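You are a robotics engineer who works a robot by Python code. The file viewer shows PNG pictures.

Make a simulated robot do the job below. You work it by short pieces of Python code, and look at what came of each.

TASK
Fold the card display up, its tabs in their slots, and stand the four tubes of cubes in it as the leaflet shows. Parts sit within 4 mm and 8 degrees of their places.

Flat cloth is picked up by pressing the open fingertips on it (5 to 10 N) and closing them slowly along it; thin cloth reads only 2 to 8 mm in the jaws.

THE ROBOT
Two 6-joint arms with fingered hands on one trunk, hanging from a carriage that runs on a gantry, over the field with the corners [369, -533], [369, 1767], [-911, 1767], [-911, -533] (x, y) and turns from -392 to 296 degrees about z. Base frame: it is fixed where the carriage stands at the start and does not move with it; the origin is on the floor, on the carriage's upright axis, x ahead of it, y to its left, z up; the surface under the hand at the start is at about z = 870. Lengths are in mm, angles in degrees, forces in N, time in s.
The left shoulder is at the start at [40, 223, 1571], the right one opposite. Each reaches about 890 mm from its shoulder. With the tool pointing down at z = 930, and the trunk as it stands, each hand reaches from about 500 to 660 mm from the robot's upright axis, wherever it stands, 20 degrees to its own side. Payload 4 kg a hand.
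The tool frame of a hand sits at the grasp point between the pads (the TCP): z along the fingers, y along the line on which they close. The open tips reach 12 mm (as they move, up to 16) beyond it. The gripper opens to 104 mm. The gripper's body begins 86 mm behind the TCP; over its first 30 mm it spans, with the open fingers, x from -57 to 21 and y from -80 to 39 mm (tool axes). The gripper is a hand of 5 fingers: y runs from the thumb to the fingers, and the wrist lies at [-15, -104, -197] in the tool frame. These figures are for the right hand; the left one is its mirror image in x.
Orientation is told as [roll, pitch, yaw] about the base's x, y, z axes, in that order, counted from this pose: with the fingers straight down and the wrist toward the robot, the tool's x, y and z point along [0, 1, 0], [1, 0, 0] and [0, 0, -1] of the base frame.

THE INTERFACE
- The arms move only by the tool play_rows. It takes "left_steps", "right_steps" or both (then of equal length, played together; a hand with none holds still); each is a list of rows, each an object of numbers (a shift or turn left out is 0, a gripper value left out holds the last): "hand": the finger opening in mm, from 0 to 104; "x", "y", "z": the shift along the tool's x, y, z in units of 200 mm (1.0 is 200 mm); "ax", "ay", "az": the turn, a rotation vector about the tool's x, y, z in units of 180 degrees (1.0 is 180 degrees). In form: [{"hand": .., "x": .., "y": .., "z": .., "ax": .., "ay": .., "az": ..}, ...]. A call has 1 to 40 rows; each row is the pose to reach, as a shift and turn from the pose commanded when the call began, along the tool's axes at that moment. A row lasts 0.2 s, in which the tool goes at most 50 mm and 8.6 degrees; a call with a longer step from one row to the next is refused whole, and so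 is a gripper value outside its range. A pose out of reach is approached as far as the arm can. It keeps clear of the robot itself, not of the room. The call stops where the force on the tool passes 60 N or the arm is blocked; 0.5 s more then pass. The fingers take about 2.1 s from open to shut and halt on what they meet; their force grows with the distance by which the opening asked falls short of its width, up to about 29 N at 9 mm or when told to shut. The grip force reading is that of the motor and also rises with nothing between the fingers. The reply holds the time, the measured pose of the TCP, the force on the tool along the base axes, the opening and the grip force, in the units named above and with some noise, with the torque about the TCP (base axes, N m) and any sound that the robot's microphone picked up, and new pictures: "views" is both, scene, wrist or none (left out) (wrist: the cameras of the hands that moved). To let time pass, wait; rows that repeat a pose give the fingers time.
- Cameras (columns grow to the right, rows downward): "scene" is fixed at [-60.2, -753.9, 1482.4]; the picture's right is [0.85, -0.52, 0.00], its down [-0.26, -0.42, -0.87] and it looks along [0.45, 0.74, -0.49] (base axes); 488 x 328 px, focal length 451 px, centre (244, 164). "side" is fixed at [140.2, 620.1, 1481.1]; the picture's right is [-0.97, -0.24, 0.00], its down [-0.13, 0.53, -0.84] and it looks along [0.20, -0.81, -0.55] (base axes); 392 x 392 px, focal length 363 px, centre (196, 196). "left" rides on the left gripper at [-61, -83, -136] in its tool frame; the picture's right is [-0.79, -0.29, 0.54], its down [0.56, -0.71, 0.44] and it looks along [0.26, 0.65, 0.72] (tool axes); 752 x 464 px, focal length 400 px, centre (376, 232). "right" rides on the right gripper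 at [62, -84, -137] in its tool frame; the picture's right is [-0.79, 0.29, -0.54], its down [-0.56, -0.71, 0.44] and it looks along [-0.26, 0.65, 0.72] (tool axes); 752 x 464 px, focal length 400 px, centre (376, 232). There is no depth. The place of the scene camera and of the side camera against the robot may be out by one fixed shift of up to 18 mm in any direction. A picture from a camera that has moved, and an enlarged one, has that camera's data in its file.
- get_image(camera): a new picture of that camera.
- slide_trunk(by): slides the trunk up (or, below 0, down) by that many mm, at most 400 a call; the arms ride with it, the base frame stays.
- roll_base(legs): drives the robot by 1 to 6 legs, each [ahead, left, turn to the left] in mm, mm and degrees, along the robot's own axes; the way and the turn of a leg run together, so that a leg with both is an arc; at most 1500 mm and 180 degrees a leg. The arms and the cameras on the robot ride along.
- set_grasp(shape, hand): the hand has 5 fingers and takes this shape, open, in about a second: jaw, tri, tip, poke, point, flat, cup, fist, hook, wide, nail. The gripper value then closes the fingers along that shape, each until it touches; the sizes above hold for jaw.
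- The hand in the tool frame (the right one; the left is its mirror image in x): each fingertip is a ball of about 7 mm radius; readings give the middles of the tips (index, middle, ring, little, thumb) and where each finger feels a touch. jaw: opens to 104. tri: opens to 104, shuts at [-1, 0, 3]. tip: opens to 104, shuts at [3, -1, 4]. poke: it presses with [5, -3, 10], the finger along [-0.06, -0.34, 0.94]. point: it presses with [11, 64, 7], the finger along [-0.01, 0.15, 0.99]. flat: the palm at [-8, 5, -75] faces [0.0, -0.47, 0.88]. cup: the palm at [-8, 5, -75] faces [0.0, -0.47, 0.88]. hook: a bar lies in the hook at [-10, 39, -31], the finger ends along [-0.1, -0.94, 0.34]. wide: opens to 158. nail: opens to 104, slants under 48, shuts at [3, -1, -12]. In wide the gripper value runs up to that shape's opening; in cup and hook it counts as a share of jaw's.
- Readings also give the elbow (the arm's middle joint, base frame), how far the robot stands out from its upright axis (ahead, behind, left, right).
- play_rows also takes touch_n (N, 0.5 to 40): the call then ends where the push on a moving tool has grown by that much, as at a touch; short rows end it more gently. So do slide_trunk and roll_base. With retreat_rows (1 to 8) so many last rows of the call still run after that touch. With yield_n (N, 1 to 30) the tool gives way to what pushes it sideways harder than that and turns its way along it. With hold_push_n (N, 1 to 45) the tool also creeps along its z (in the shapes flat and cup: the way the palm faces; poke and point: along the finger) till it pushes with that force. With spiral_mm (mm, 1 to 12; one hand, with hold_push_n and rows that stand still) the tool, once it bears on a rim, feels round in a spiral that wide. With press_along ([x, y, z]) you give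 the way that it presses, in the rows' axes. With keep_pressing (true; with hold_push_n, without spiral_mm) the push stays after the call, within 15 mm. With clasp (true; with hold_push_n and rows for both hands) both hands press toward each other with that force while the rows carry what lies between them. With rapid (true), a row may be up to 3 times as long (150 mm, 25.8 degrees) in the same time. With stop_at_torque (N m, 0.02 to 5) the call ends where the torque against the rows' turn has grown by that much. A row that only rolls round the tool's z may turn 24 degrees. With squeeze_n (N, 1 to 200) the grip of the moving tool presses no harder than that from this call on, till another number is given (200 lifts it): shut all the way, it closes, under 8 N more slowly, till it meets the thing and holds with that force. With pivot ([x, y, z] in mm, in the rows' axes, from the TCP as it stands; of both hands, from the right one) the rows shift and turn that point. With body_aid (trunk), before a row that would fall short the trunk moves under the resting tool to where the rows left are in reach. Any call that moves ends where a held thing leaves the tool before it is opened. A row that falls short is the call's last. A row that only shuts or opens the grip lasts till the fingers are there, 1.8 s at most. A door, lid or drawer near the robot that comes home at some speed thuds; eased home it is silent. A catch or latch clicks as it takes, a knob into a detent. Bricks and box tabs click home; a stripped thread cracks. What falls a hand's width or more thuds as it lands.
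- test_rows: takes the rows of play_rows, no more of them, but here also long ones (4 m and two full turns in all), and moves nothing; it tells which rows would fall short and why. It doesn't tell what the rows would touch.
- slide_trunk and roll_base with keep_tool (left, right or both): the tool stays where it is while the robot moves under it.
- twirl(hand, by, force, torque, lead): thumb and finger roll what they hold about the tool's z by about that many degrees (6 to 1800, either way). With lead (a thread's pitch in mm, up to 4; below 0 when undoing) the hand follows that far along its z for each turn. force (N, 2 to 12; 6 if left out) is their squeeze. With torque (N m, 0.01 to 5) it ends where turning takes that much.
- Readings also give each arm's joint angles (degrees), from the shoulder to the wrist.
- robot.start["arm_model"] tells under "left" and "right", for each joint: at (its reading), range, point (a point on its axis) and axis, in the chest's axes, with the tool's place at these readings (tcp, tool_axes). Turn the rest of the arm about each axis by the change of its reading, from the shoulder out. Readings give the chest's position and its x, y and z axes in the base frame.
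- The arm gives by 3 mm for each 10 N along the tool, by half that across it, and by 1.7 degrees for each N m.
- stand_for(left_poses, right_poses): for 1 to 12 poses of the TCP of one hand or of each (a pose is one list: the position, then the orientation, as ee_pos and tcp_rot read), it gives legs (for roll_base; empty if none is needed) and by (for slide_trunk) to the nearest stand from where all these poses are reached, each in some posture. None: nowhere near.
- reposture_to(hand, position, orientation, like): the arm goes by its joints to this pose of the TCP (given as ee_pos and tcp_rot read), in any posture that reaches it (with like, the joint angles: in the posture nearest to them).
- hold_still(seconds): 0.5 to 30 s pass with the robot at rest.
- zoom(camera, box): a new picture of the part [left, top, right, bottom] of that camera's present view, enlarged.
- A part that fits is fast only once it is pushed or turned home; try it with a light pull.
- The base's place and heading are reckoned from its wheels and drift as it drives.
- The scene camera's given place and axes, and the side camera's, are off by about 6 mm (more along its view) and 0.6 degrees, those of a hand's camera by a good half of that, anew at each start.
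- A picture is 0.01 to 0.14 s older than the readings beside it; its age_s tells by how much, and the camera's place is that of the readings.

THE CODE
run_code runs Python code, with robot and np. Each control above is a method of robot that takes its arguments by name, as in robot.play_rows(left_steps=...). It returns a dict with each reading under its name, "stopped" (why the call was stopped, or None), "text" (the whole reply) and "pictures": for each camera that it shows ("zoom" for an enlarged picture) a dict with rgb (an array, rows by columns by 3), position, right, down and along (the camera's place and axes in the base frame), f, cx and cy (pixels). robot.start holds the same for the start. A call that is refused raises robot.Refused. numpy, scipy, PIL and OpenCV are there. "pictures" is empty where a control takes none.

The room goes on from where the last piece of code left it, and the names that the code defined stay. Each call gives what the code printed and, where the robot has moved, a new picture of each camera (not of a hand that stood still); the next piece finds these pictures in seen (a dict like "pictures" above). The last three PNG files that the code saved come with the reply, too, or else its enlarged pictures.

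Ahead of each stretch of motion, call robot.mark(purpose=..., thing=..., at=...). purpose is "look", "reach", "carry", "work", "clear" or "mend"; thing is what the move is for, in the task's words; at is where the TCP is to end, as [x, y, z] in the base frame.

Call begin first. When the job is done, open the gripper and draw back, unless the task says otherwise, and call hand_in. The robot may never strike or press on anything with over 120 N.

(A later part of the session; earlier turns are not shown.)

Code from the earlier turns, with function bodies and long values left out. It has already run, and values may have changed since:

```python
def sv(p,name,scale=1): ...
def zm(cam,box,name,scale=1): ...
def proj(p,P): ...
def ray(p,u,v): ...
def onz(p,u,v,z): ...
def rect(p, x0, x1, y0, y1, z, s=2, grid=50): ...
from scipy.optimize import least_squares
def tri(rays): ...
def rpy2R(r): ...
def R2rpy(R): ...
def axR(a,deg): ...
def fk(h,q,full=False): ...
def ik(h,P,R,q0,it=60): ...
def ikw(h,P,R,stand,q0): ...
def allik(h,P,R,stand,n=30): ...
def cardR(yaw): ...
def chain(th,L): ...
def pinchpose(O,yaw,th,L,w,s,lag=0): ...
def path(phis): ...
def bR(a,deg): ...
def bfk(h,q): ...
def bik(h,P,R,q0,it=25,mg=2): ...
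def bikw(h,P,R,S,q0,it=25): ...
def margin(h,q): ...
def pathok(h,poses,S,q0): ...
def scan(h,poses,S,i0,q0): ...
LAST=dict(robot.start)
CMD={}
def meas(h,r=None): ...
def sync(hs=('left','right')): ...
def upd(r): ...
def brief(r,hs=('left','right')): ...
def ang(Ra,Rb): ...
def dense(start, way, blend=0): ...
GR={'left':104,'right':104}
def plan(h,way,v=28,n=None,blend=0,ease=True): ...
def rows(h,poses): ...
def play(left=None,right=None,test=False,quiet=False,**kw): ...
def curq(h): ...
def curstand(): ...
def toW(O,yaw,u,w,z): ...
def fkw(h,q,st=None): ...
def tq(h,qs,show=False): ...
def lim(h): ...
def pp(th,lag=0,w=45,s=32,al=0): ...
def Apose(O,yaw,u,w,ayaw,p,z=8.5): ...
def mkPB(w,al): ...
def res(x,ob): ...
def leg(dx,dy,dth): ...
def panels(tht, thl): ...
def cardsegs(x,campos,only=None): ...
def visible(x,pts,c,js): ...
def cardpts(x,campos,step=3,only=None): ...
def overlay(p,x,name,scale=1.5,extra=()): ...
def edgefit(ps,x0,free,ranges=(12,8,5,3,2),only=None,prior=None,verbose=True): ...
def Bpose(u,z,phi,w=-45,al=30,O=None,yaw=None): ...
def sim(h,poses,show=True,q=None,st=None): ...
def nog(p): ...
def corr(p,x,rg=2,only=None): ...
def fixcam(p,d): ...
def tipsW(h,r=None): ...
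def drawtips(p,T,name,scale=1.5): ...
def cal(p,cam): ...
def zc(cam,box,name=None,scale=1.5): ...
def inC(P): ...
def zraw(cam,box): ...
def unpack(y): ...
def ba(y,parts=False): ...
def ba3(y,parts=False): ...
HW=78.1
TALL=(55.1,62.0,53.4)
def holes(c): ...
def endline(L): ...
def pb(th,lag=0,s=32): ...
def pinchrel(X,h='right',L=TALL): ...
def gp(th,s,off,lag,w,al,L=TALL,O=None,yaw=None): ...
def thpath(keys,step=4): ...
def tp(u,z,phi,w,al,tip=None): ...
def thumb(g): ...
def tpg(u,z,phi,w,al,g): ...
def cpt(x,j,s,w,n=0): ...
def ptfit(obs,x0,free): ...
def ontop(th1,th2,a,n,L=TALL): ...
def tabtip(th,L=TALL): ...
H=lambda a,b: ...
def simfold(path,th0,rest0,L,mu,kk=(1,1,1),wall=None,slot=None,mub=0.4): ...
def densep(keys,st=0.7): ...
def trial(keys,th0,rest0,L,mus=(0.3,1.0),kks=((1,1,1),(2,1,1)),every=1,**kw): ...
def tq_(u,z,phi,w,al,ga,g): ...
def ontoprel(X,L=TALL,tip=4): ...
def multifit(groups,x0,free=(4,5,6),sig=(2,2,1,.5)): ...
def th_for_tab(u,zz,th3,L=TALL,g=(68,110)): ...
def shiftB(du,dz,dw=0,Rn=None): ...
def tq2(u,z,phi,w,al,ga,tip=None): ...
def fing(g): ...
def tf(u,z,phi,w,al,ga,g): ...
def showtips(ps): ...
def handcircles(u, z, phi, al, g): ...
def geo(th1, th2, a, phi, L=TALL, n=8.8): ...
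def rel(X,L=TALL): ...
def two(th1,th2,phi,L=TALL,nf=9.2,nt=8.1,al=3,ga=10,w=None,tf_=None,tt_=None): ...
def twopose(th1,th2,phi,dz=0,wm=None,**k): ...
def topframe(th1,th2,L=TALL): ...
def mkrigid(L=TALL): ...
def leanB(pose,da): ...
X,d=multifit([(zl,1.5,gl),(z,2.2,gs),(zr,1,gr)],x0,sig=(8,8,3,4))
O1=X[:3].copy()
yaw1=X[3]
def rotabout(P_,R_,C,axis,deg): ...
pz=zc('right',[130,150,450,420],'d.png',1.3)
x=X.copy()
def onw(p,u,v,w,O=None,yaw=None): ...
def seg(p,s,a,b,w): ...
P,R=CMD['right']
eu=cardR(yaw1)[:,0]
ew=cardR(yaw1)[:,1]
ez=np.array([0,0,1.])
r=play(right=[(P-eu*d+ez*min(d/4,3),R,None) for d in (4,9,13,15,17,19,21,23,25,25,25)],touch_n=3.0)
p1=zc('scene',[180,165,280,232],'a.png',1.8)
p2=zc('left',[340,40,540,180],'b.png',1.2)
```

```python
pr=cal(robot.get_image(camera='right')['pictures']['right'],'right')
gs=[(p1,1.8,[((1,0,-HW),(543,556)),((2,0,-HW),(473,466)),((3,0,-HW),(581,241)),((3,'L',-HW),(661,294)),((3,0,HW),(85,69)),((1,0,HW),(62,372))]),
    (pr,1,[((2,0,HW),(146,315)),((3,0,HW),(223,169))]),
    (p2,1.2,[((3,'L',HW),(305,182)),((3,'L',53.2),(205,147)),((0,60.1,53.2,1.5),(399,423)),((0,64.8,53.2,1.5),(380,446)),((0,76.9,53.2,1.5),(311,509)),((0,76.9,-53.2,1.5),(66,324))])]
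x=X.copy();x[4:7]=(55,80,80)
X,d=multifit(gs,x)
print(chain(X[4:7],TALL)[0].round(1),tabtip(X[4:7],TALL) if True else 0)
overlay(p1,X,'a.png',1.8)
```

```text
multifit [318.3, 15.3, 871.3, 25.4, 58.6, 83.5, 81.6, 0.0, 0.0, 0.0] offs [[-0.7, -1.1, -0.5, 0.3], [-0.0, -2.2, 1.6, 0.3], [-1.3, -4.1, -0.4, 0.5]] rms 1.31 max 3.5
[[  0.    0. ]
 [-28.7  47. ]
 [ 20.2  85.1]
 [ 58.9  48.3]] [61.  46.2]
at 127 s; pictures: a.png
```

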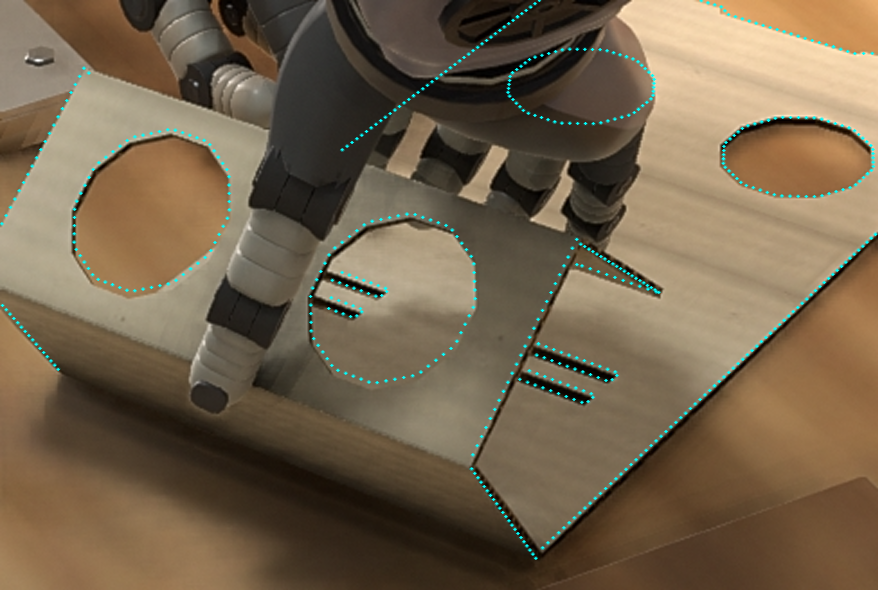

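```python
print(LAST['right_fingertips'],GR)
def tipI(g): return np.array([6+5*g/104,7+51*g/104,3.5])
def tipT(g): return np.array([0,-8-52*g/104,2.5])
print(tipI(94),tipT(94))
P,R=CMD['right'];Rc=cardR(yaw1);Rl=Rc.T@R
def byThumb(u,z,g,w=-8.7,R_=R):
    Pt=toW(O1,yaw1,u,w,z);P_=Pt-R_@tipT(g)
    return P_,R_,g
keys=[(-41,49,102),(-36,41,104),(-26,40,102),(-16,40,92),(-7.5,40,82),(-6,40,74),(-5.5,40,66)]
for k in keys:
    P_,R_,g=byThumb(*k);print(k,inC(P_).round(1),'idx',inC(P_+R_@tipI(g)).round(1))
sim('right',[byThumb(*k) for k in keys])
```

```text
[[9.8, 52.8, 3.9], [-9.8, 54.4, 4.0], [-31.0, 54.4, -0.2], [-53.9, 50.7, -15.5], [0.2, -54.3, 3.1]] {'left': 104, 'right': 94}
[10.5 53.1  3.5] [  0.  -55.    2.5]
(-41, 49, 102) [17.   2.3 47.2] idx [70.4 25.  44.3]
(-36, 41, 104) [23.   2.5 39.1] idx [77.4 25.5 36.2]
(-26, 40, 102) [32.   2.3 38.2] idx [85.4 25.  35.3]
(-16, 40, 92) [37.1  1.3 38.6] idx [85.8 22.6 35.8]
(-7.5, 40, 82) [40.7  0.3 38.9] idx [84.8 20.2 36.3]
(-6, 40, 74) [38.3 -0.5 39.2] idx [78.6 18.2 36.7]
(-5.5, 40, 66) [34.9 -1.3 39.5] idx [71.4 16.2 37.1]
[[-10  -9  95  29 -74 -40   0   1]
 [ -8  -9  92  30 -73 -40   0   3]
 [ -7  -9  91  29 -72 -40   0   2]
 [ -6 -10  90  29 -72 -40   0   1]
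 [ -6 -10  89  29 -72 -40   0   1]
 [ -6  -9  90  29 -72 -40   0   0]
 [ -6  -9  90  29 -73 -40   0   1]]
at 127 s; pictures: none, as the robot has not moved
```

```python
keys=[(-39.5,51,100),(-40,47,104),(-36.5,42,104),(-31,40,104),(-25,40,101),(-19,40,95),(-13,40,88),(-8.5,40,82),(-6.5,40,77),(-6,40,73),(-6,40,73)]
ps=[byThumb(*k) for k in keys]
robot.mark(purpose='mend',thing='tall step of the card display (fold it upright again)',at=ps[-1][0].round().tolist())
r=play(right=ps,squeeze_n=12)
def look(fit=False):
    global p1,p2,pr
    print([inC(t).round(1).tolist() for t in tipsW('right')],'F card',(cardR(yaw1).T@np.array(LAST['right_mean force'])).round(1))
    p1=zc('scene',[180,165,280,232],'a.png',1.8)
    p2=zc('left',[340,40,540,180],'b.png',1.2)
look()
```

```text
right off target [-1.   0.5  2. ] 0.2
t 129.9 stopped: None
  right [351.8, 31.5, 912.5] [22.9, 4.1, 37.0] F [-2.5, -0.9, 0.4] M [-0.06, 0.04, -0.02] w 66.9 gf 5.2 q [-6.0, -9.7, 0.0, 90.2, 28.6, -73.0, -39.7]
  | left_still pressing with: 8
  | left_touch: [[-11.9, 62.8, 3.3], -, -, -, -]
  | right_touch: [[9.9, 30.8, -9.2], -, -, -, [1.2, -36.3, -1.4]]
  | right joints allow a turn about the tool's z of: [0.0, -100.0]
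  | robot x, y, heading: [11.6, 129.3, -3.1]
  | chest position: [11.3, 131.2, 1535.7]
[[64.6, 15.0, 38.3], [73.6, -0.9, 32.7], [76.7, -18.7, 27.1], [80.4, -42.8, 30.4], [-4.0, -3.8, 41.3]] F card [ 0.3 -0.1  0.2]
at 131 s; pictures: scene, right, left, side, a.png, b.png
```

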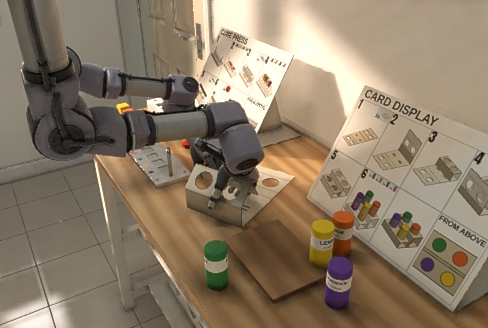

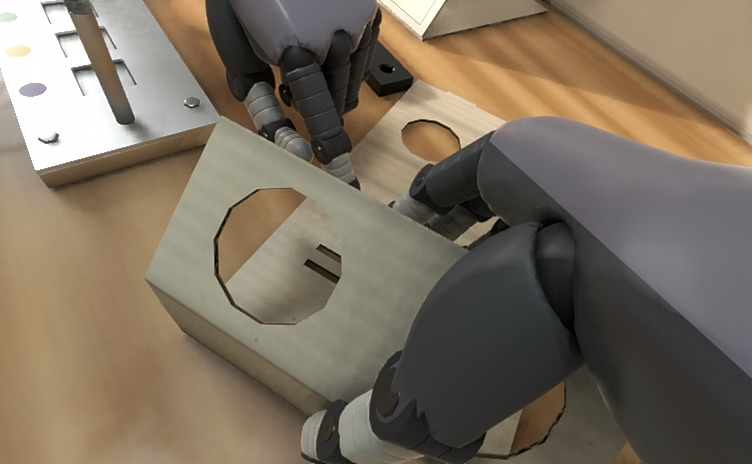

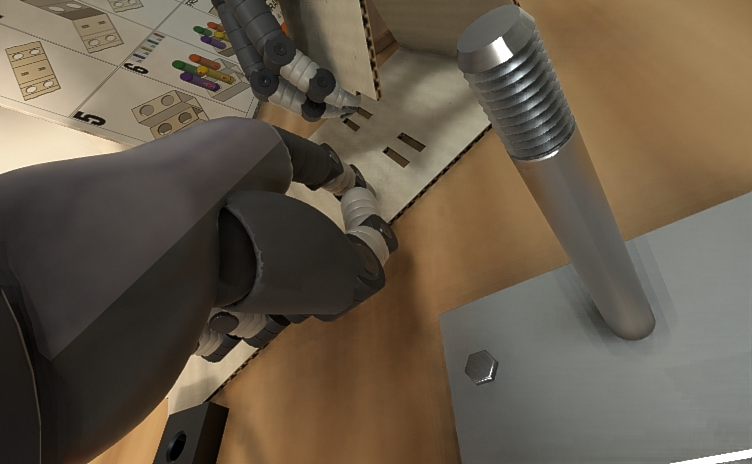

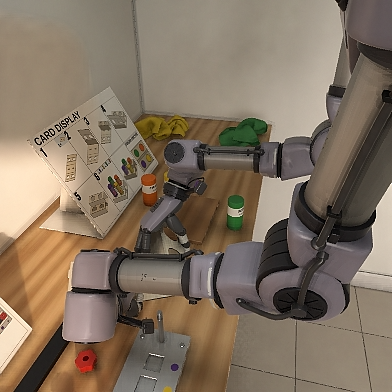

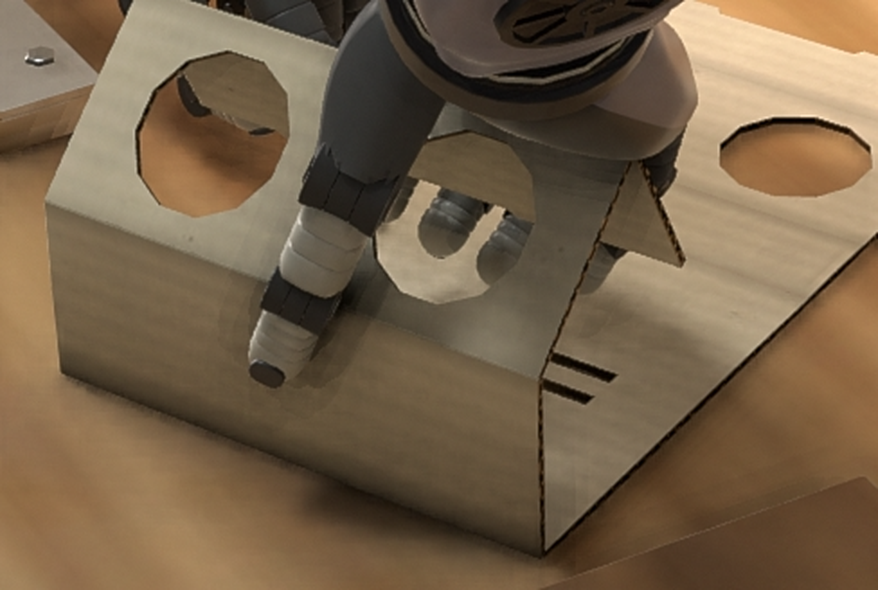

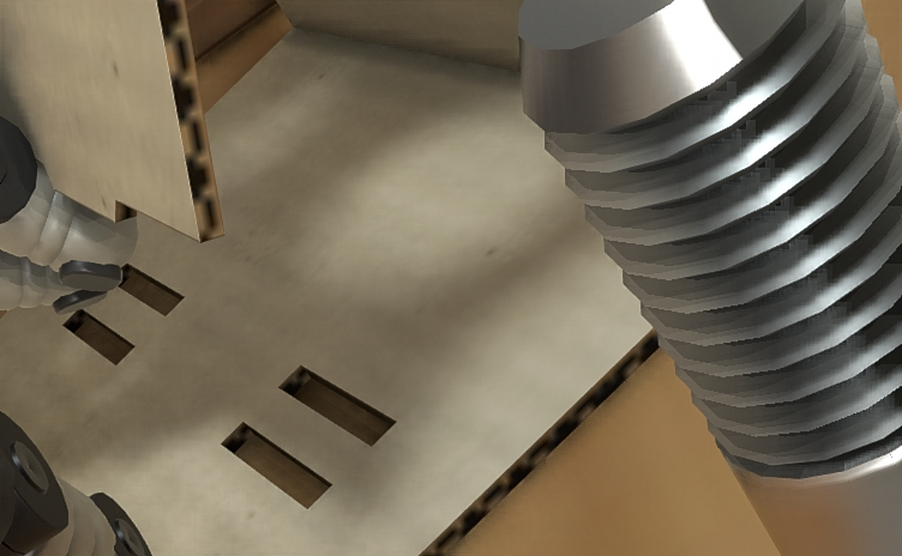

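```python
def pitchR(a): return axR(ew,a)@R
R=CMD['right'][1];Rb=R.copy()
def bt(u,z,g,a,w=-8.7): return byThumb(u,z,g,w,axR(ew,a)@Rb)
keys=[(-6,40,82,0),(-6,40,91,0),(-6,40,100,0),(-6,40,104,-1),(-6,40.5,104,-5),(-6,41,104,-10),(-6,41.5,103,-14),(-6,42,100,-17),(-6,42,100,-17)]
ps=[bt(*k) for k in keys]
for P_,R_,g in ps: print(inC(P_+R_@tipI(g)).round(1),end=' ')
o=sim('right',ps)
assert o[:,1].min()>-11
robot.mark(purpose='mend',thing='tall step of the card display (free the inner wall from the finger)',at=ps[-1][0].round().tolist())
r=play(right=ps)
look()
```

```text
[86.3 20.2 36.3] [94.9 22.3 35.9] [103.5  24.5  35.4] [107.4  25.5  37.2] [107.4  25.5  45.6] [106.5  25.5  56. ] [104.2  25.3  64.1] [100.1  24.5  69.6] [100.1  24.5  69.6] [[ -5 -10  89  29 -72 -40   0   1]
 [ -5 -10  88  28 -72 -40   1   1]
 [ -4 -10  87  28 -72 -40   5   1]
 [ -4 -10  88  29 -71 -40   4   1]
 [ -6  -9  90  32 -69 -43   0   4]
 [ -8  -8  92  37 -67 -47   0   5]
 [-10  -7  94  42 -65 -50   0   4]
 [-12  -6  95  46 -63 -52   0   4]
 [-12  -6  95  46 -63 -52   0   0]]
right off target [-0.4  0.9  2.5] 0.2
t 133.2 stopped: None
  right [361.3, 39.1, 930.8] [19.7, -12.8, 37.2] F [-1.5, -2.0, 0.2] M [-0.01, 0.04, 0.0] w 94.5 gf 0.1 q [-11.6, -6.0, 0.0, 95.8, 45.5, -63.2, -52.1]
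  | left_still pressing with: 8
  | left_touch: [[-11.4, 62.0, 4.2], -, -, -, -]
  | right_touch: [-, -, -, -, [-2.2, -50.0, 3.3]]
  | right joints allow a turn about the tool's z of: [10.0, -110.0]
  | robot x, y, heading: [11.6, 129.3, -3.1]
  | chest position: [11.5, 131.2, 1535.8]
[[96.5, 24.1, 69.7], [106.7, 7.2, 65.3], [111.7, -13.3, 61.9], [112.0, -41.3, 69.1], [-4.1, -7.7, 46.1]] F card [ 0.3 -0.1  0.2]
at 133 s; pictures: scene, right, side, a.png, b.png
```

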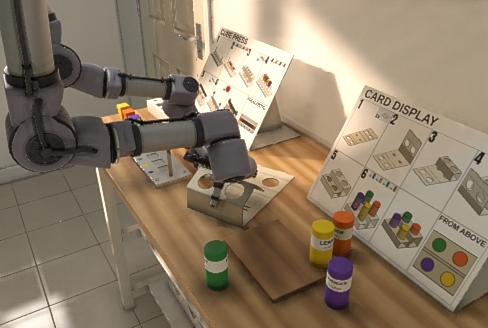

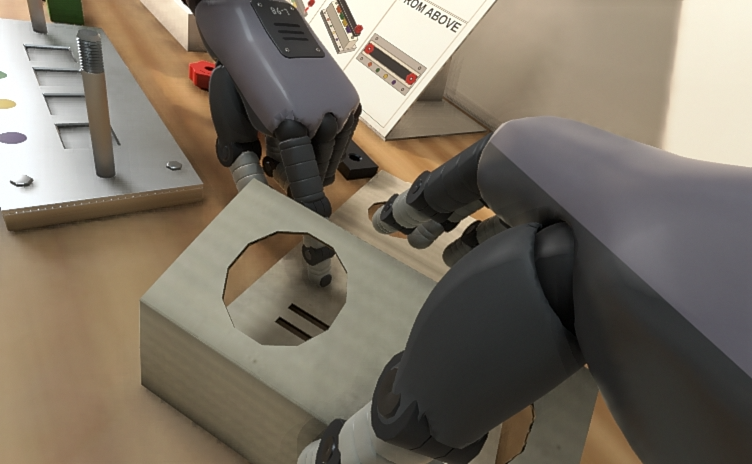

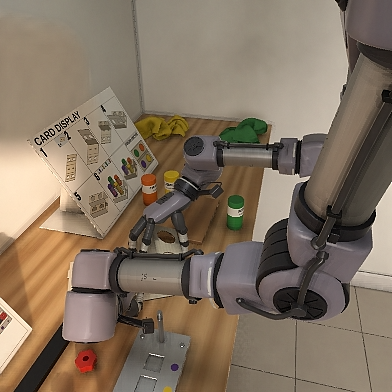

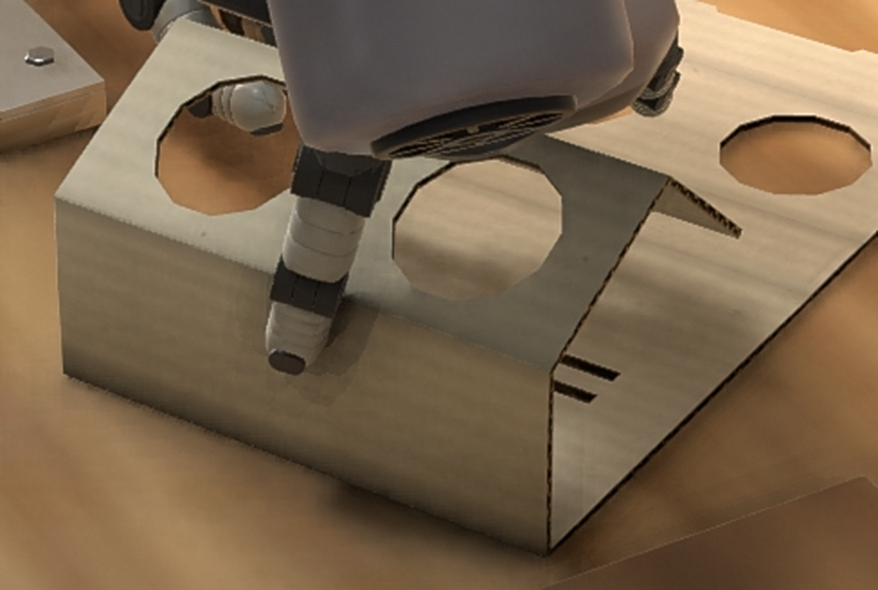

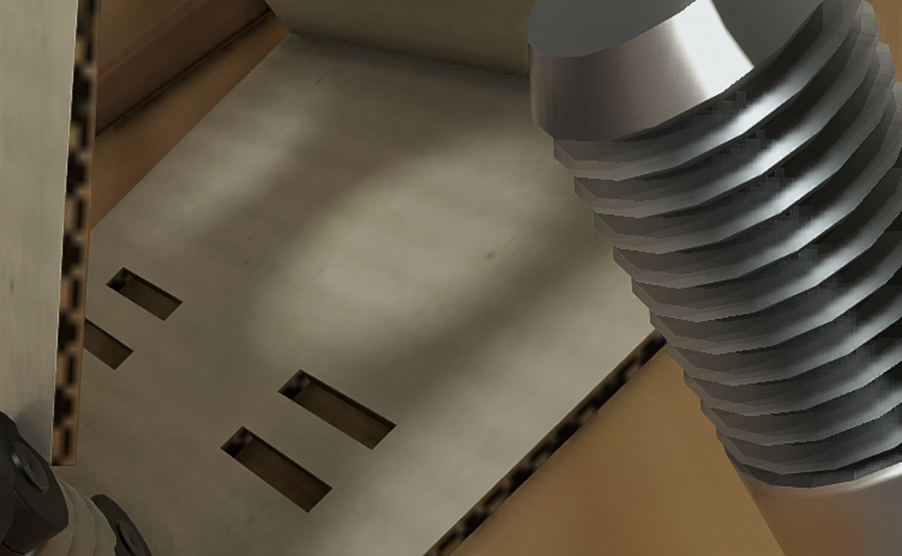

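```python
pr=cal(robot.get_image(camera='right')['pictures']['right'],'right')
def slotobs(a,b,c,d): return [((0,60.1,53.2,1.5),a),((0,64.8,53.2,1.5),b),((0,76.9,53.2,1.5),c),((0,60.1,-53.2,1.5),d)]
gs=[(p1,1.8,[((1,0,-HW),(548,554)),((2,0,-HW),(553,371)),((3,0,-HW),(668,179)),((3,'L',-HW),(741,235)),((3,0,HW),(178,18)),((1,0,HW),(65,372)),((2,0,HW),(56,198))]),
    (pr,1,[((2,0,HW),(141,300)),((3,0,HW),(254,179)),((1,0,HW),(143,383))]),
    (p2,1.2,[((3,'L',HW),(64,465))]+slotobs((396,426),(377,449),(310,512),(123,268)))]
x=X.copy();x[4:7]=(92,68,65)
X,d=multifit(gs,x)
print(chain(X[4:7],TALL)[0].round(1),tabtip(X[4:7],TALL))
print([inC(t).round(1).tolist() for t in tipsW('left')])
overlay(p1,X,'a.png',1.8)
pl=cal(robot.get_image(camera='left')['pictures']['left'],'left');sv(pl,'b.png',1.3)
```

```text
multifit [318.3, 15.3, 871.3, 25.4, 93.1, 61.3, 69.7, 0.0, 0.0, 0.0] offs [[0.7, -1.7, -0.4, 0.8], [0.9, -3.6, 0.5, 0.1], [-0.1, -4.7, -0.4, 1.1]] rms 1.1 max 2.6
[[ 0.   0. ]
 [ 3.  55. ]
 [58.9 81.8]
 [97.2 44.7]] [99.4 42.6]
[[102.6, 50.6, 7.0], [142.8, 122.2, 49.3], [159.5, 121.1, 54.5], [175.7, 119.8, 59.4], [105.0, 87.3, 27.5]]
at 133 s; pictures: a.png, b.png
```

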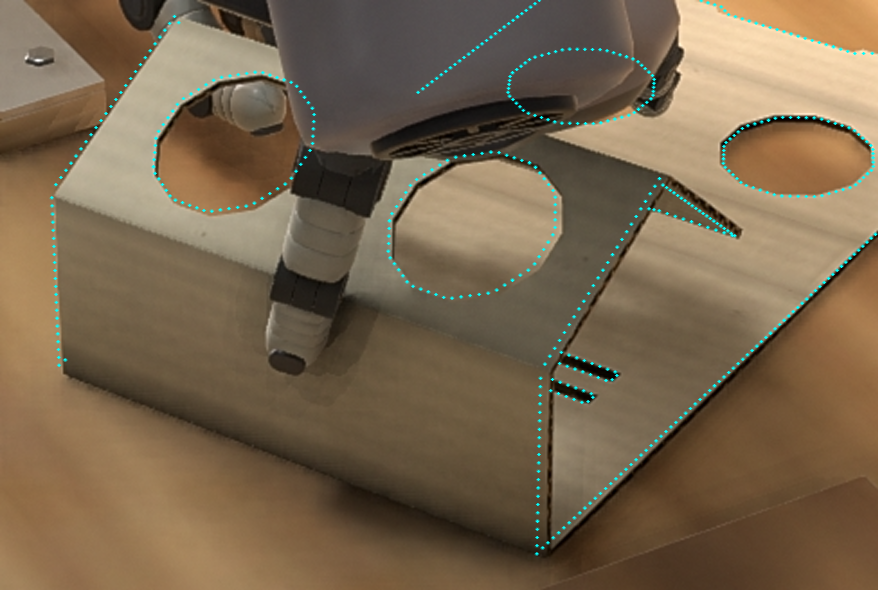

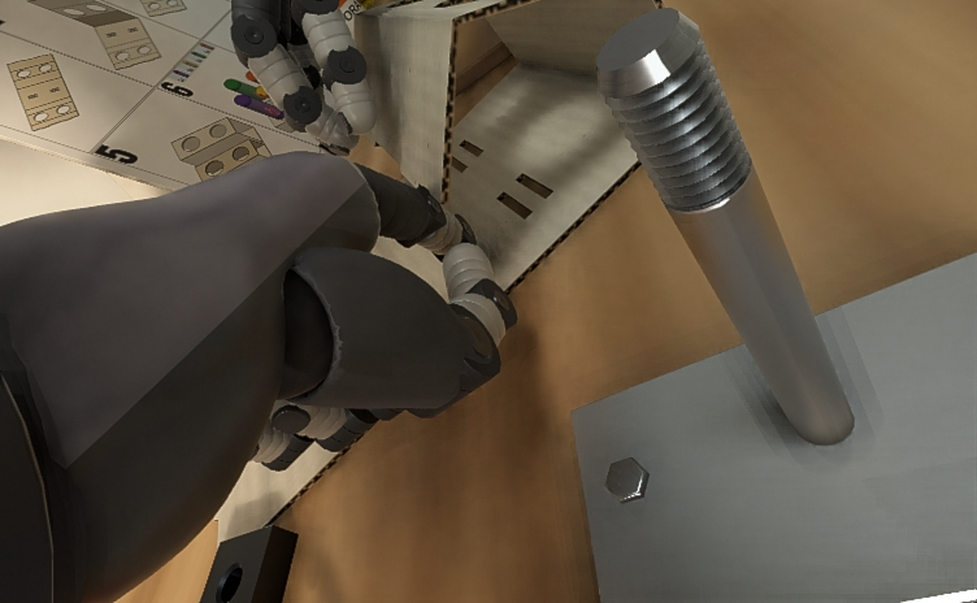

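```python
def idxpos(th,d=18,off=7.5,L=TALL):
    pts,_=chain(th,L);e=(pts[3]-pts[2])/L[2];n=np.array([-e[1],e[0]]);return pts[2]+d*e+off*n
def solveGA(tu,tz,iu,iz):
    def f(y):
        P_,R_,g=bt(tu,tz,y[0],y[1]);return inC(P_+R_@tipI(g))[[0,2]]-[iu,iz]
    return least_squares(f,[80,-5]).x
keys=[]
for iu,iz in [(91,72),(84,74.5)]+[idxpos(t) for t in [(92,62,71),(91,66,77),(90,71,82),(90,76,86),(90,80,89),(90,82,91)]]:
    g,a=solveGA(-6.3,42,iu,iz);keys.append((-6.3,42,g,a));print(round(iu,1),round(iz,1),round(g,1),round(a,1))
print(tabtip((90,82,91)))
ps=[bt(*k) for k in keys];o=sim('right',ps)
```

```text
91 72 91.9 -19.5
84 74.5 85.8 -22.1
75.7 74.8 77.8 -24.1
74.7 69.2 74.8 -20.8
73.5 62.7 71.7 -16.7
72.9 55.3 69.4 -11.7
71.9 49.6 67.6 -7.7
71.0 46.8 66.6 -5.7
[68.3  7.7]
[[-13  -5  96  49 -61 -55   0   4]
 [-14  -3  97  53 -60 -58   0   4]
 [-15  -2  97  57 -58 -60   0   3]
 [-14  -3  97  52 -60 -57   0   4]
 [-13  -4  96  47 -63 -53   0   5]
 [-11  -6  95  41 -66 -48   0   6]
 [-10  -7  94  37 -68 -45   0   4]
 [ -9  -8  93  35 -69 -44   0   2]]
at 133 s; pictures: none, as the robot has not moved
```

```python
keys=[(-6.3,42,92,-19.5),(-6.3,42,86,-22),(-6.3,42,80,-23.5),(-6.3,42,76,-21.5),(-6.3,42,72,-17.5),(-6.3,42,68,-13),(-6.3,42,68,-9.5),(-6.3,42,68,-6.5),(-6.3,42,68,-5.5),(-6.3,42,68,-5.5)]
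ps=[bt(*k) for k in keys]
robot.mark(purpose='work',thing='tall step of the card display (bring its tabs over the slots)',at=ps[-1][0].round().tolist())
r=play(right=ps)
look()
```

```text
right off target [0.1 0.9 2.3] 0.3
t 135.7 stopped: None
  right [350.5, 30.2, 919.0] [21.9, -1.7, 37.0] F [-0.5, -0.3, 0.2] M [0.04, -0.01, 0.0] w 64.5 gf 1.5 q [-8.8, -8.0, 0.0, 93.3, 34.4, -69.7, -43.6]
  | left_still pressing with: 8
  | left_touch: [[-12.3, 62.2, 3.5], -, -, -, -]
  | right_touch: [[10.2, 30.3, 4.1], -, -, -, [-0.4, -36.3, 2.3]]
  | right joints allow a turn about the tool's z of: [10.0, -130.0]
  | robot x, y, heading: [11.7, 129.3, -3.1]
  | chest position: [11.5, 131.2, 1535.8]
[[68.0, 16.4, 49.0], [73.4, -0.5, 41.3], [72.4, -20.4, 38.2], [76.9, -43.3, 41.4], [-6.3, -7.8, 43.7]] F card [ 0.3 -0.1  0.2]
at 136 s; pictures: scene, right, left, side, a.png, b.png
```

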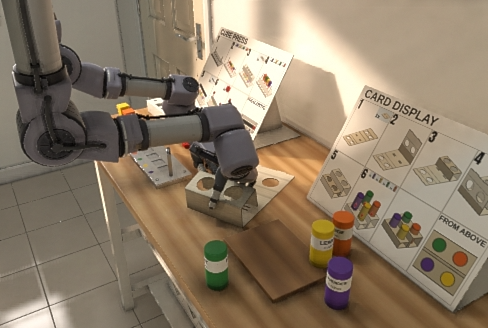

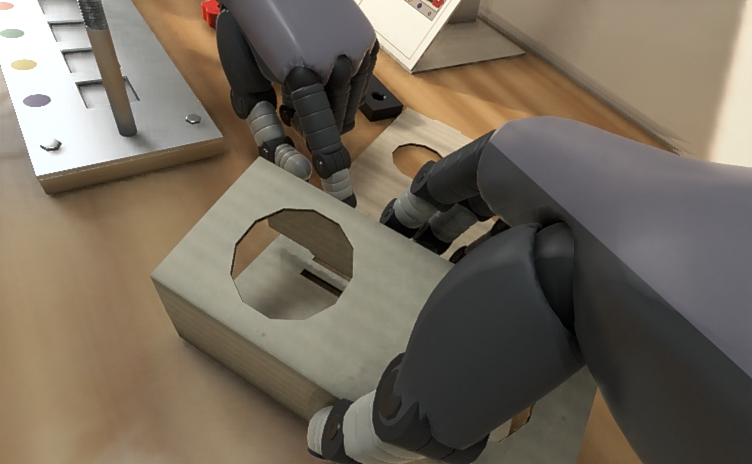

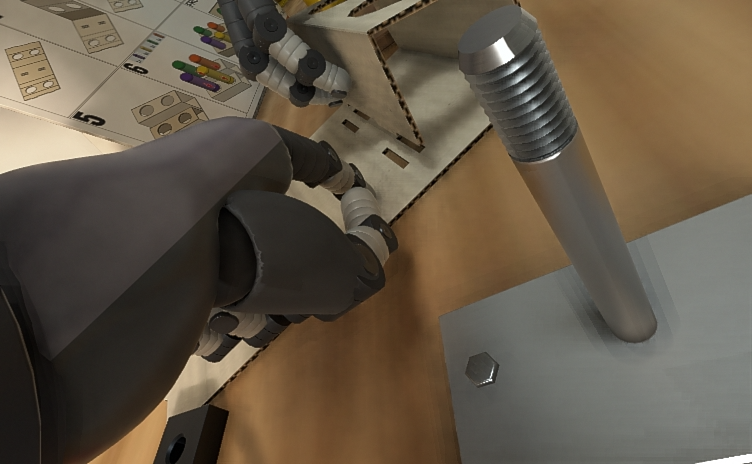

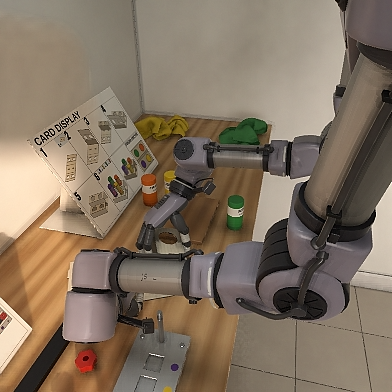

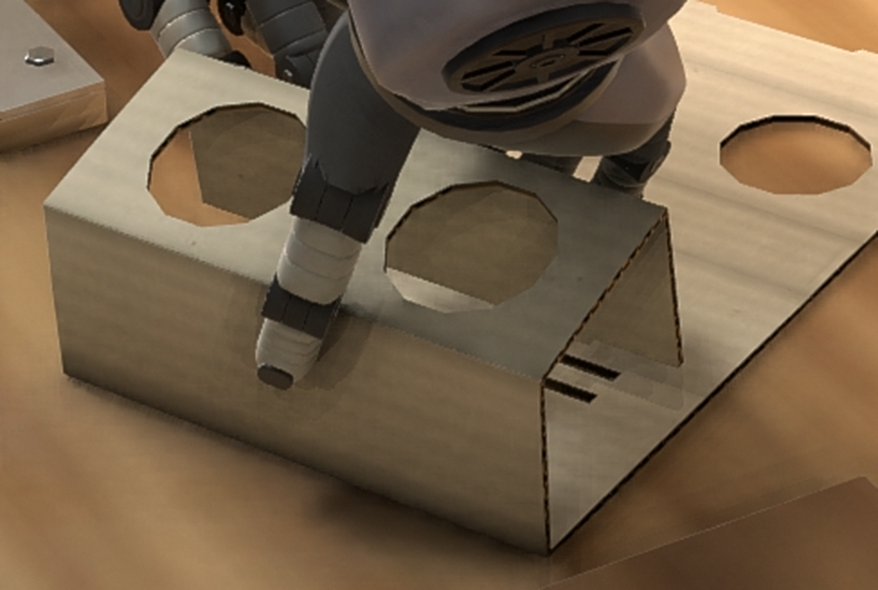

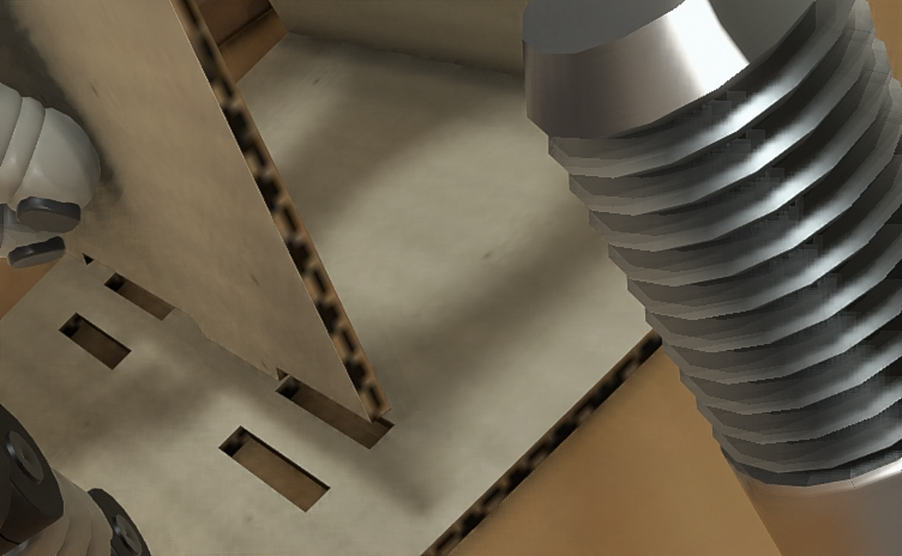

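```python
pr=cal(robot.get_image(camera='right')['pictures']['right'],'right')
gs=[(p1,1.8,[((1,0,-HW),(549,552)),((2,0,-HW),(544,382)),((3,0,-HW),(666,208)),((3,'L',-HW),(681,364)),((3,0,HW),(178,49)),((1,0,HW),(65,372)),((2,0,HW),(46,207)),((0,60.1,-53.2,1.5),(586,402)),((0,76.9,-53.2,1.5),(620,374))]),
    (pr,1,[((2,0,HW),(152,277)),((3,0,HW),(260,157)),((1,0,HW),(182,338))]),
    (p2,1.2,[((3,'L',HW),(379,416)),((3,'L',53.2),(283,372))]+slotobs((394,426),(374,449),(307,512),(120,271)))]
x=X.copy();x[4:7]=(90,78,88)
X,d=multifit(gs,x)
print(chain(X[4:7],TALL)[0].round(1),tabtip(X[4:7],TALL))
print('scene')
seg(p1,1.8,(549,552),(544,382),-78.1);seg(p1,1.8,(65,372),(46,207),78.1);seg(pr,1,(182,338),(152,277),78.1)
seg(p1,1.8,(681,364),(666,208),-78.1);seg(p2,1.2,(379,416),(185,0),74.5)
pz=zc('right',[215,190,375,330],'d.png',1.2)
```

```text
multifit [318.3, 15.3, 871.3, 25.4, 88.1, 75.3, 96.3, 0.0, 0.0, 0.0] offs [[1.1, -0.9, -0.9, 1.0], [1.0, -4.7, 0.9, 0.4], [2.6, -6.4, -1.6, 1.4]] rms 1.53 max 4.2
[[ 0.   0. ]
 [-1.8 55.1]
 [57.6 72.7]
 [67.1 20.2]] [67.7 17.2]
scene
[  4.3 -78.1  -2. ] [  3.  -78.1  51.6] ang 91.3 len 53.5
[ 0.8 78.1 -2.4] [-1.1 78.1 52.1] ang 92.0 len 54.6
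[  2.   78.1 -11.5] [-1.6 78.1 48.3] ang 93.4 len 59.9
[ 68.4 -78.1  18.6] [ 60.5 -78.1  71.8] ang 98.5 len 53.8
[64.7 74.5 19.9] [55.5 74.5 69.7] ang 100.5 len 50.6
at 136 s; pictures: d.png
```

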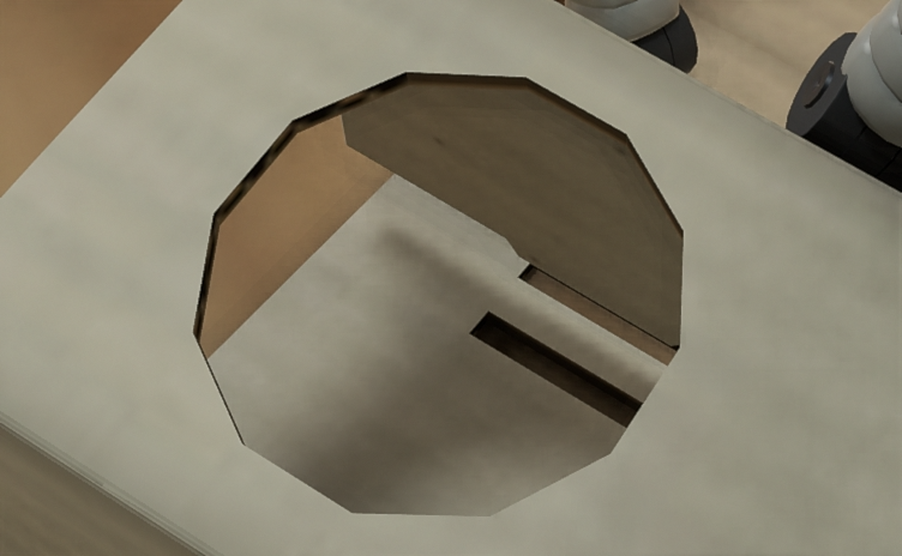

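```python
keys=[(-5.6,40.5,None,-4.7),(-4.7,38.5,None,-3.7),(-3.9,36.5,None,-2.7),(-3.4,35,None,-2),(-3.4,35,None,-2)]
def btn(u,z,g,a,g0=68):
    P_,R_,_=bt(u,z,g0 if g is None else g,a);return P_,R_,g
ps=[btn(*k) for k in keys]
r=play(right=ps)
look()
pz=zc('right',[215,210,375,350],'d.png',1.2)
```

```text
right off target [ 0.3 -0.2  2.5] 0.1
t 137.9 stopped: None
  right [353.4, 30.4, 909.6] [22.7, 1.9, 37.0] F [-1.4, -0.8, 1.3] M [-0.05, 0.03, -0.06] w 66.4 gf 1.2 q [-6.6, -8.9, 0.0, 90.0, 31.1, -70.8, -41.5]
  | left_still pressing with: 8
  | left_touch: [[-11.9, 62.5, 3.8], -, -, -, -]
  | right_touch: [[9.9, 30.8, 4.7], -, -, -, [-1.1, -42.0, -18.6]]
  | right joints allow a turn about the tool's z of: [0.0, -100.0]
  | robot x, y, heading: [11.6, 129.3, -3.1]
  | chest position: [11.5, 131.2, 1535.8]
[[71.9, 16.3, 35.8], [76.8, -1.6, 30.0], [74.5, -21.4, 26.4], [79.1, -44.4, 29.3], [-7.4, -9.8, 37.5]] F card [ 0.3 -0.1  0.2]
at 138 s; pictures: scene, right, side, a.png, b.png, d.png
```

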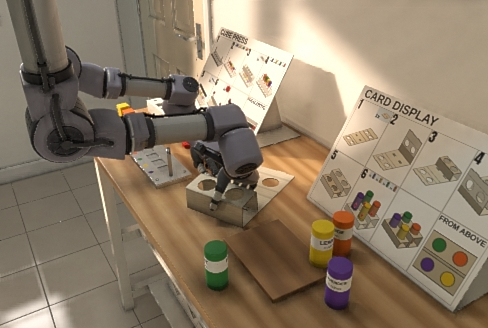

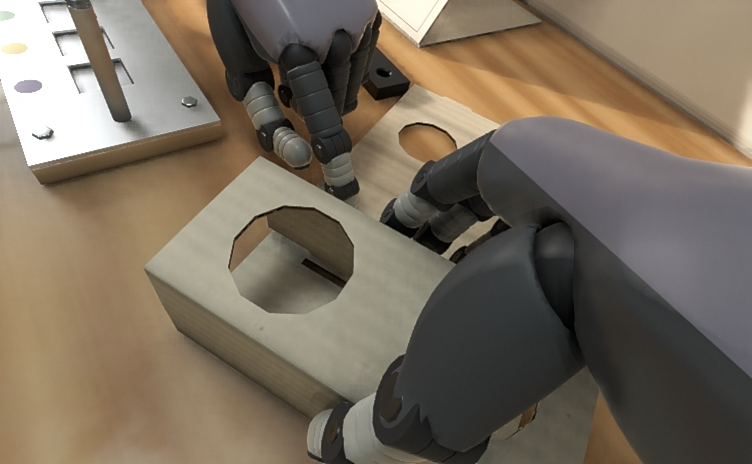

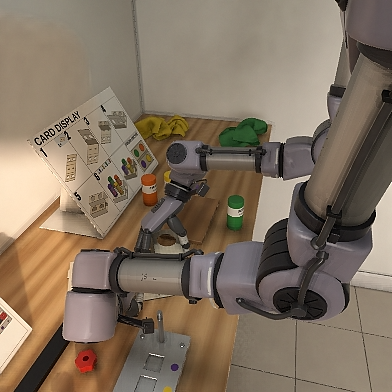

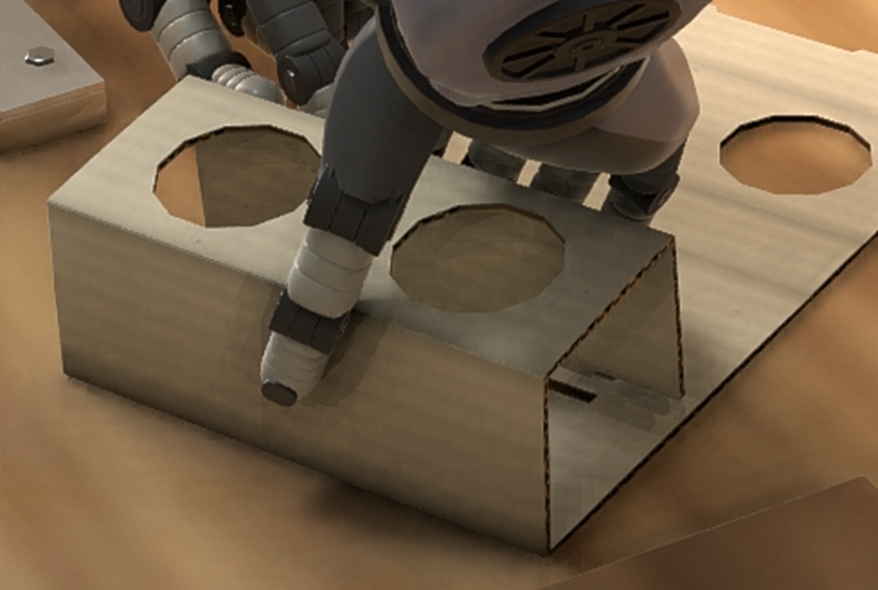

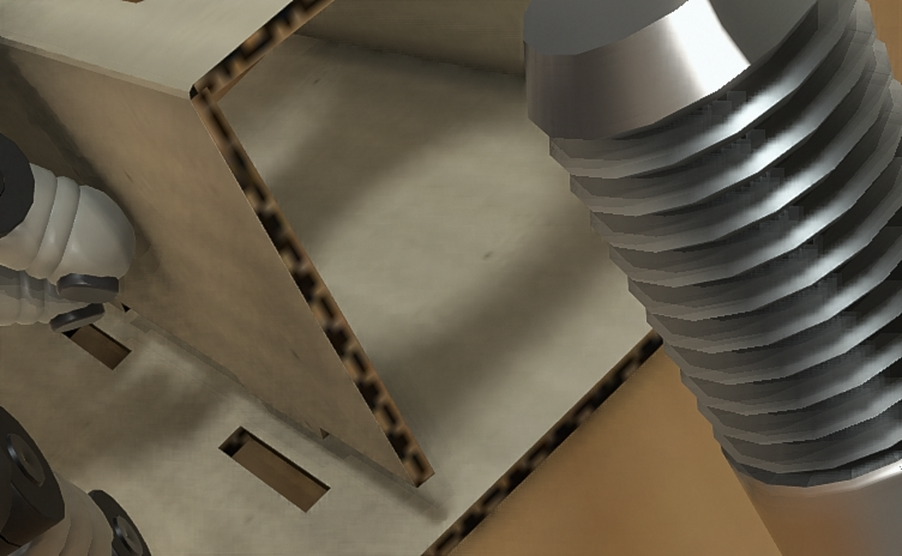

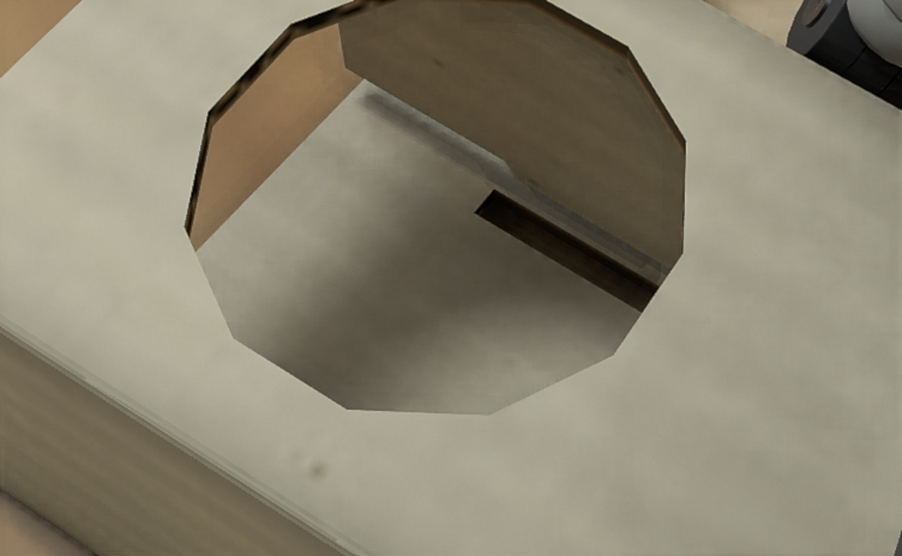

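```python
pr=cal(robot.get_image(camera='right')['pictures']['right'],'right')
gs=[(p1,1.8,[((1,0,-HW),(549,552)),((2,0,-HW),(547,379)),((3,0,-HW),(675,236)),((3,'L',-HW),(682,396)),((3,0,HW),(187,76)),((1,0,HW),(65,372)),((2,0,HW),(50,204)),((0,60.1,-53.2,1.5),(586,402))]),
    (pz,1.2,[((3,'L',HW,1.5),(345,67)),((3,'L',53.2,1.5),(504,161)),((0,60.1,53.2,1.5),(474,212)),((0,64.8,53.2,1.5),(494,189))]),
    (p2,1.2,[((3,'L',HW,1.5),(434,475)),((3,'L',HW,-1.5),(417,487)),((3,0,HW),(204,95)),((0,76.9,53.2,1.5),(307,512)),((0,72.2,53.2,1.5),(330,488)),((0,72.2,23.2,1.5),(242,427)),((0,76.9,23.2,1.5),(219,448)),((0,76.9,-23.2,1.5),(113,369)),((0,0,-HW,1.5),(287,34))])]
x=X.copy();x[4:7]=(90,85,90)
X,d=multifit(gs,x)
print(chain(X[4:7],TALL)[0].round(1),tabtip(X[4:7],TALL))
for k in range(3):
    Xk,_=multifit([gs[k]],X);print(tabtip(Xk[4:7],TALL))
seg(p1,1.8,(549,552),(547,379),-78.1);seg(p1,1.8,(65,372),(50,204),78.1);seg(pr,1,(178,329),(145,268),78.1)
seg(p1,1.8,(682,396),(675,236),-78.1);seg(p2,1.2,(425,481),(204,95),74.5)
```

```text
multifit [318.3, 15.3, 871.3, 25.4, 89.5, 83.8, 90.6, 0.0, 0.0, 0.0] offs [[1.2, -1.3, -0.5, 1.1], [2.1, -3.7, 0.8, 0.2], [2.4, -6.3, -1.4, 1.2]] rms 1.45 max 4.3
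[[ 0.   0. ]
 [-0.4 55.1]
 [61.1 62.2]
 [66.7  9.1]] [67.   6.1]
multifit [318.3, 15.3, 871.3, 25.4, 89.8, 83.3, 91.6, 0.0, 0.0, 0.0] offs [[1.1, -1.3, -0.6, 1.1]] rms 0.93 max 2.1
[66.6  6.4]
multifit [318.3, 15.3, 871.3, 25.4, 28.8, 163.1, -7.4, 0.0, 0.0, 0.0] offs [[1.7, -4.0, 1.7, 0.2]] rms 1.6 max 3.4
[68.6  9.3]
multifit [318.3, 15.3, 871.3, 25.4, 89.6, 83.7, 90.6, 0.0, 0.0, 0.0] offs [[2.4, -6.3, -1.4, 1.2]] rms 1.61 max 4.1
[67.2  6.2]
[  4.3 -78.1  -2. ] [  4.4 -78.1  51.7] ang 89.9 len 53.6
[ 0.8 78.1 -2.4] [ 0.6 78.1 52.2] ang 90.2 len 54.6
[ 1.3 78.1 -7.9] [ 0.6 78.1 49.3] ang 90.7 len 57.2
[ 69.  -78.1   7.9] [ 65.  -78.1  60.8] ang 94.4 len 53.0
[64.9 74.5  8.8] [59.4 74.5 61.7] ang 96.0 len 53.2
at 138 s; pictures: none, as the robot has not moved
```

```python
P,R=CMD['right']
Th=P+R@tipT(68)
def stp(du,dz,da,g):
    P_,R_=rotabout(P,R,Th+ez*12,ew,da);return P_+eu*du+ez*dz,R_,g
ps=[stp(0,0,0,65),stp(0,-0.8,0.4,65),stp(0,-1.6,0.9,65),stp(0,-2.5,1.4,65),stp(0,-3,1.7,65),stp(0,-3,1.7,65)]
robot.mark(purpose='work',thing='tabs of the tall step (into their slots)',at=ps[-1][0].round().tolist())
r=play(right=ps)
look()
pz=zc('right',[215,210,375,350],'d.png',1.2)
```

```text
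right off target [ 0.8 -0.7  2.6] 0.5
t 139.6 stopped: None
  right [353.6, 29.7, 905.5] [23.2, 3.4, 36.8] F [-1.4, 0.2, 1.2] M [-0.01, 0.03, -0.04] w 64.1 gf 0.5 q [-5.7, -9.2, 0.0, 88.5, 30.0, -71.3, -40.6]
  | left_still pressing with: 8
  | left_touch: [[-11.6, 62.5, 4.1], -, -, -, -]
  | right_touch: [[10.2, 29.8, 5.6], -, -, -, [-0.6, -39.5, -21.6]]
  | right joints allow a turn about the tool's z of: [0.0, -90.0]
  | robot x, y, heading: [11.7, 129.3, -3.1]
  | chest position: [11.5, 131.2, 1535.8]
[[71.8, 14.6, 31.8], [76.5, -2.5, 24.8], [73.9, -22.2, 21.3], [78.5, -45.2, 24.0], [-6.9, -10.0, 34.8]] F card [ 0.3 -0.1  0.2]
at 140 s; pictures: scene, right, side, a.png, b.png, d.png
```

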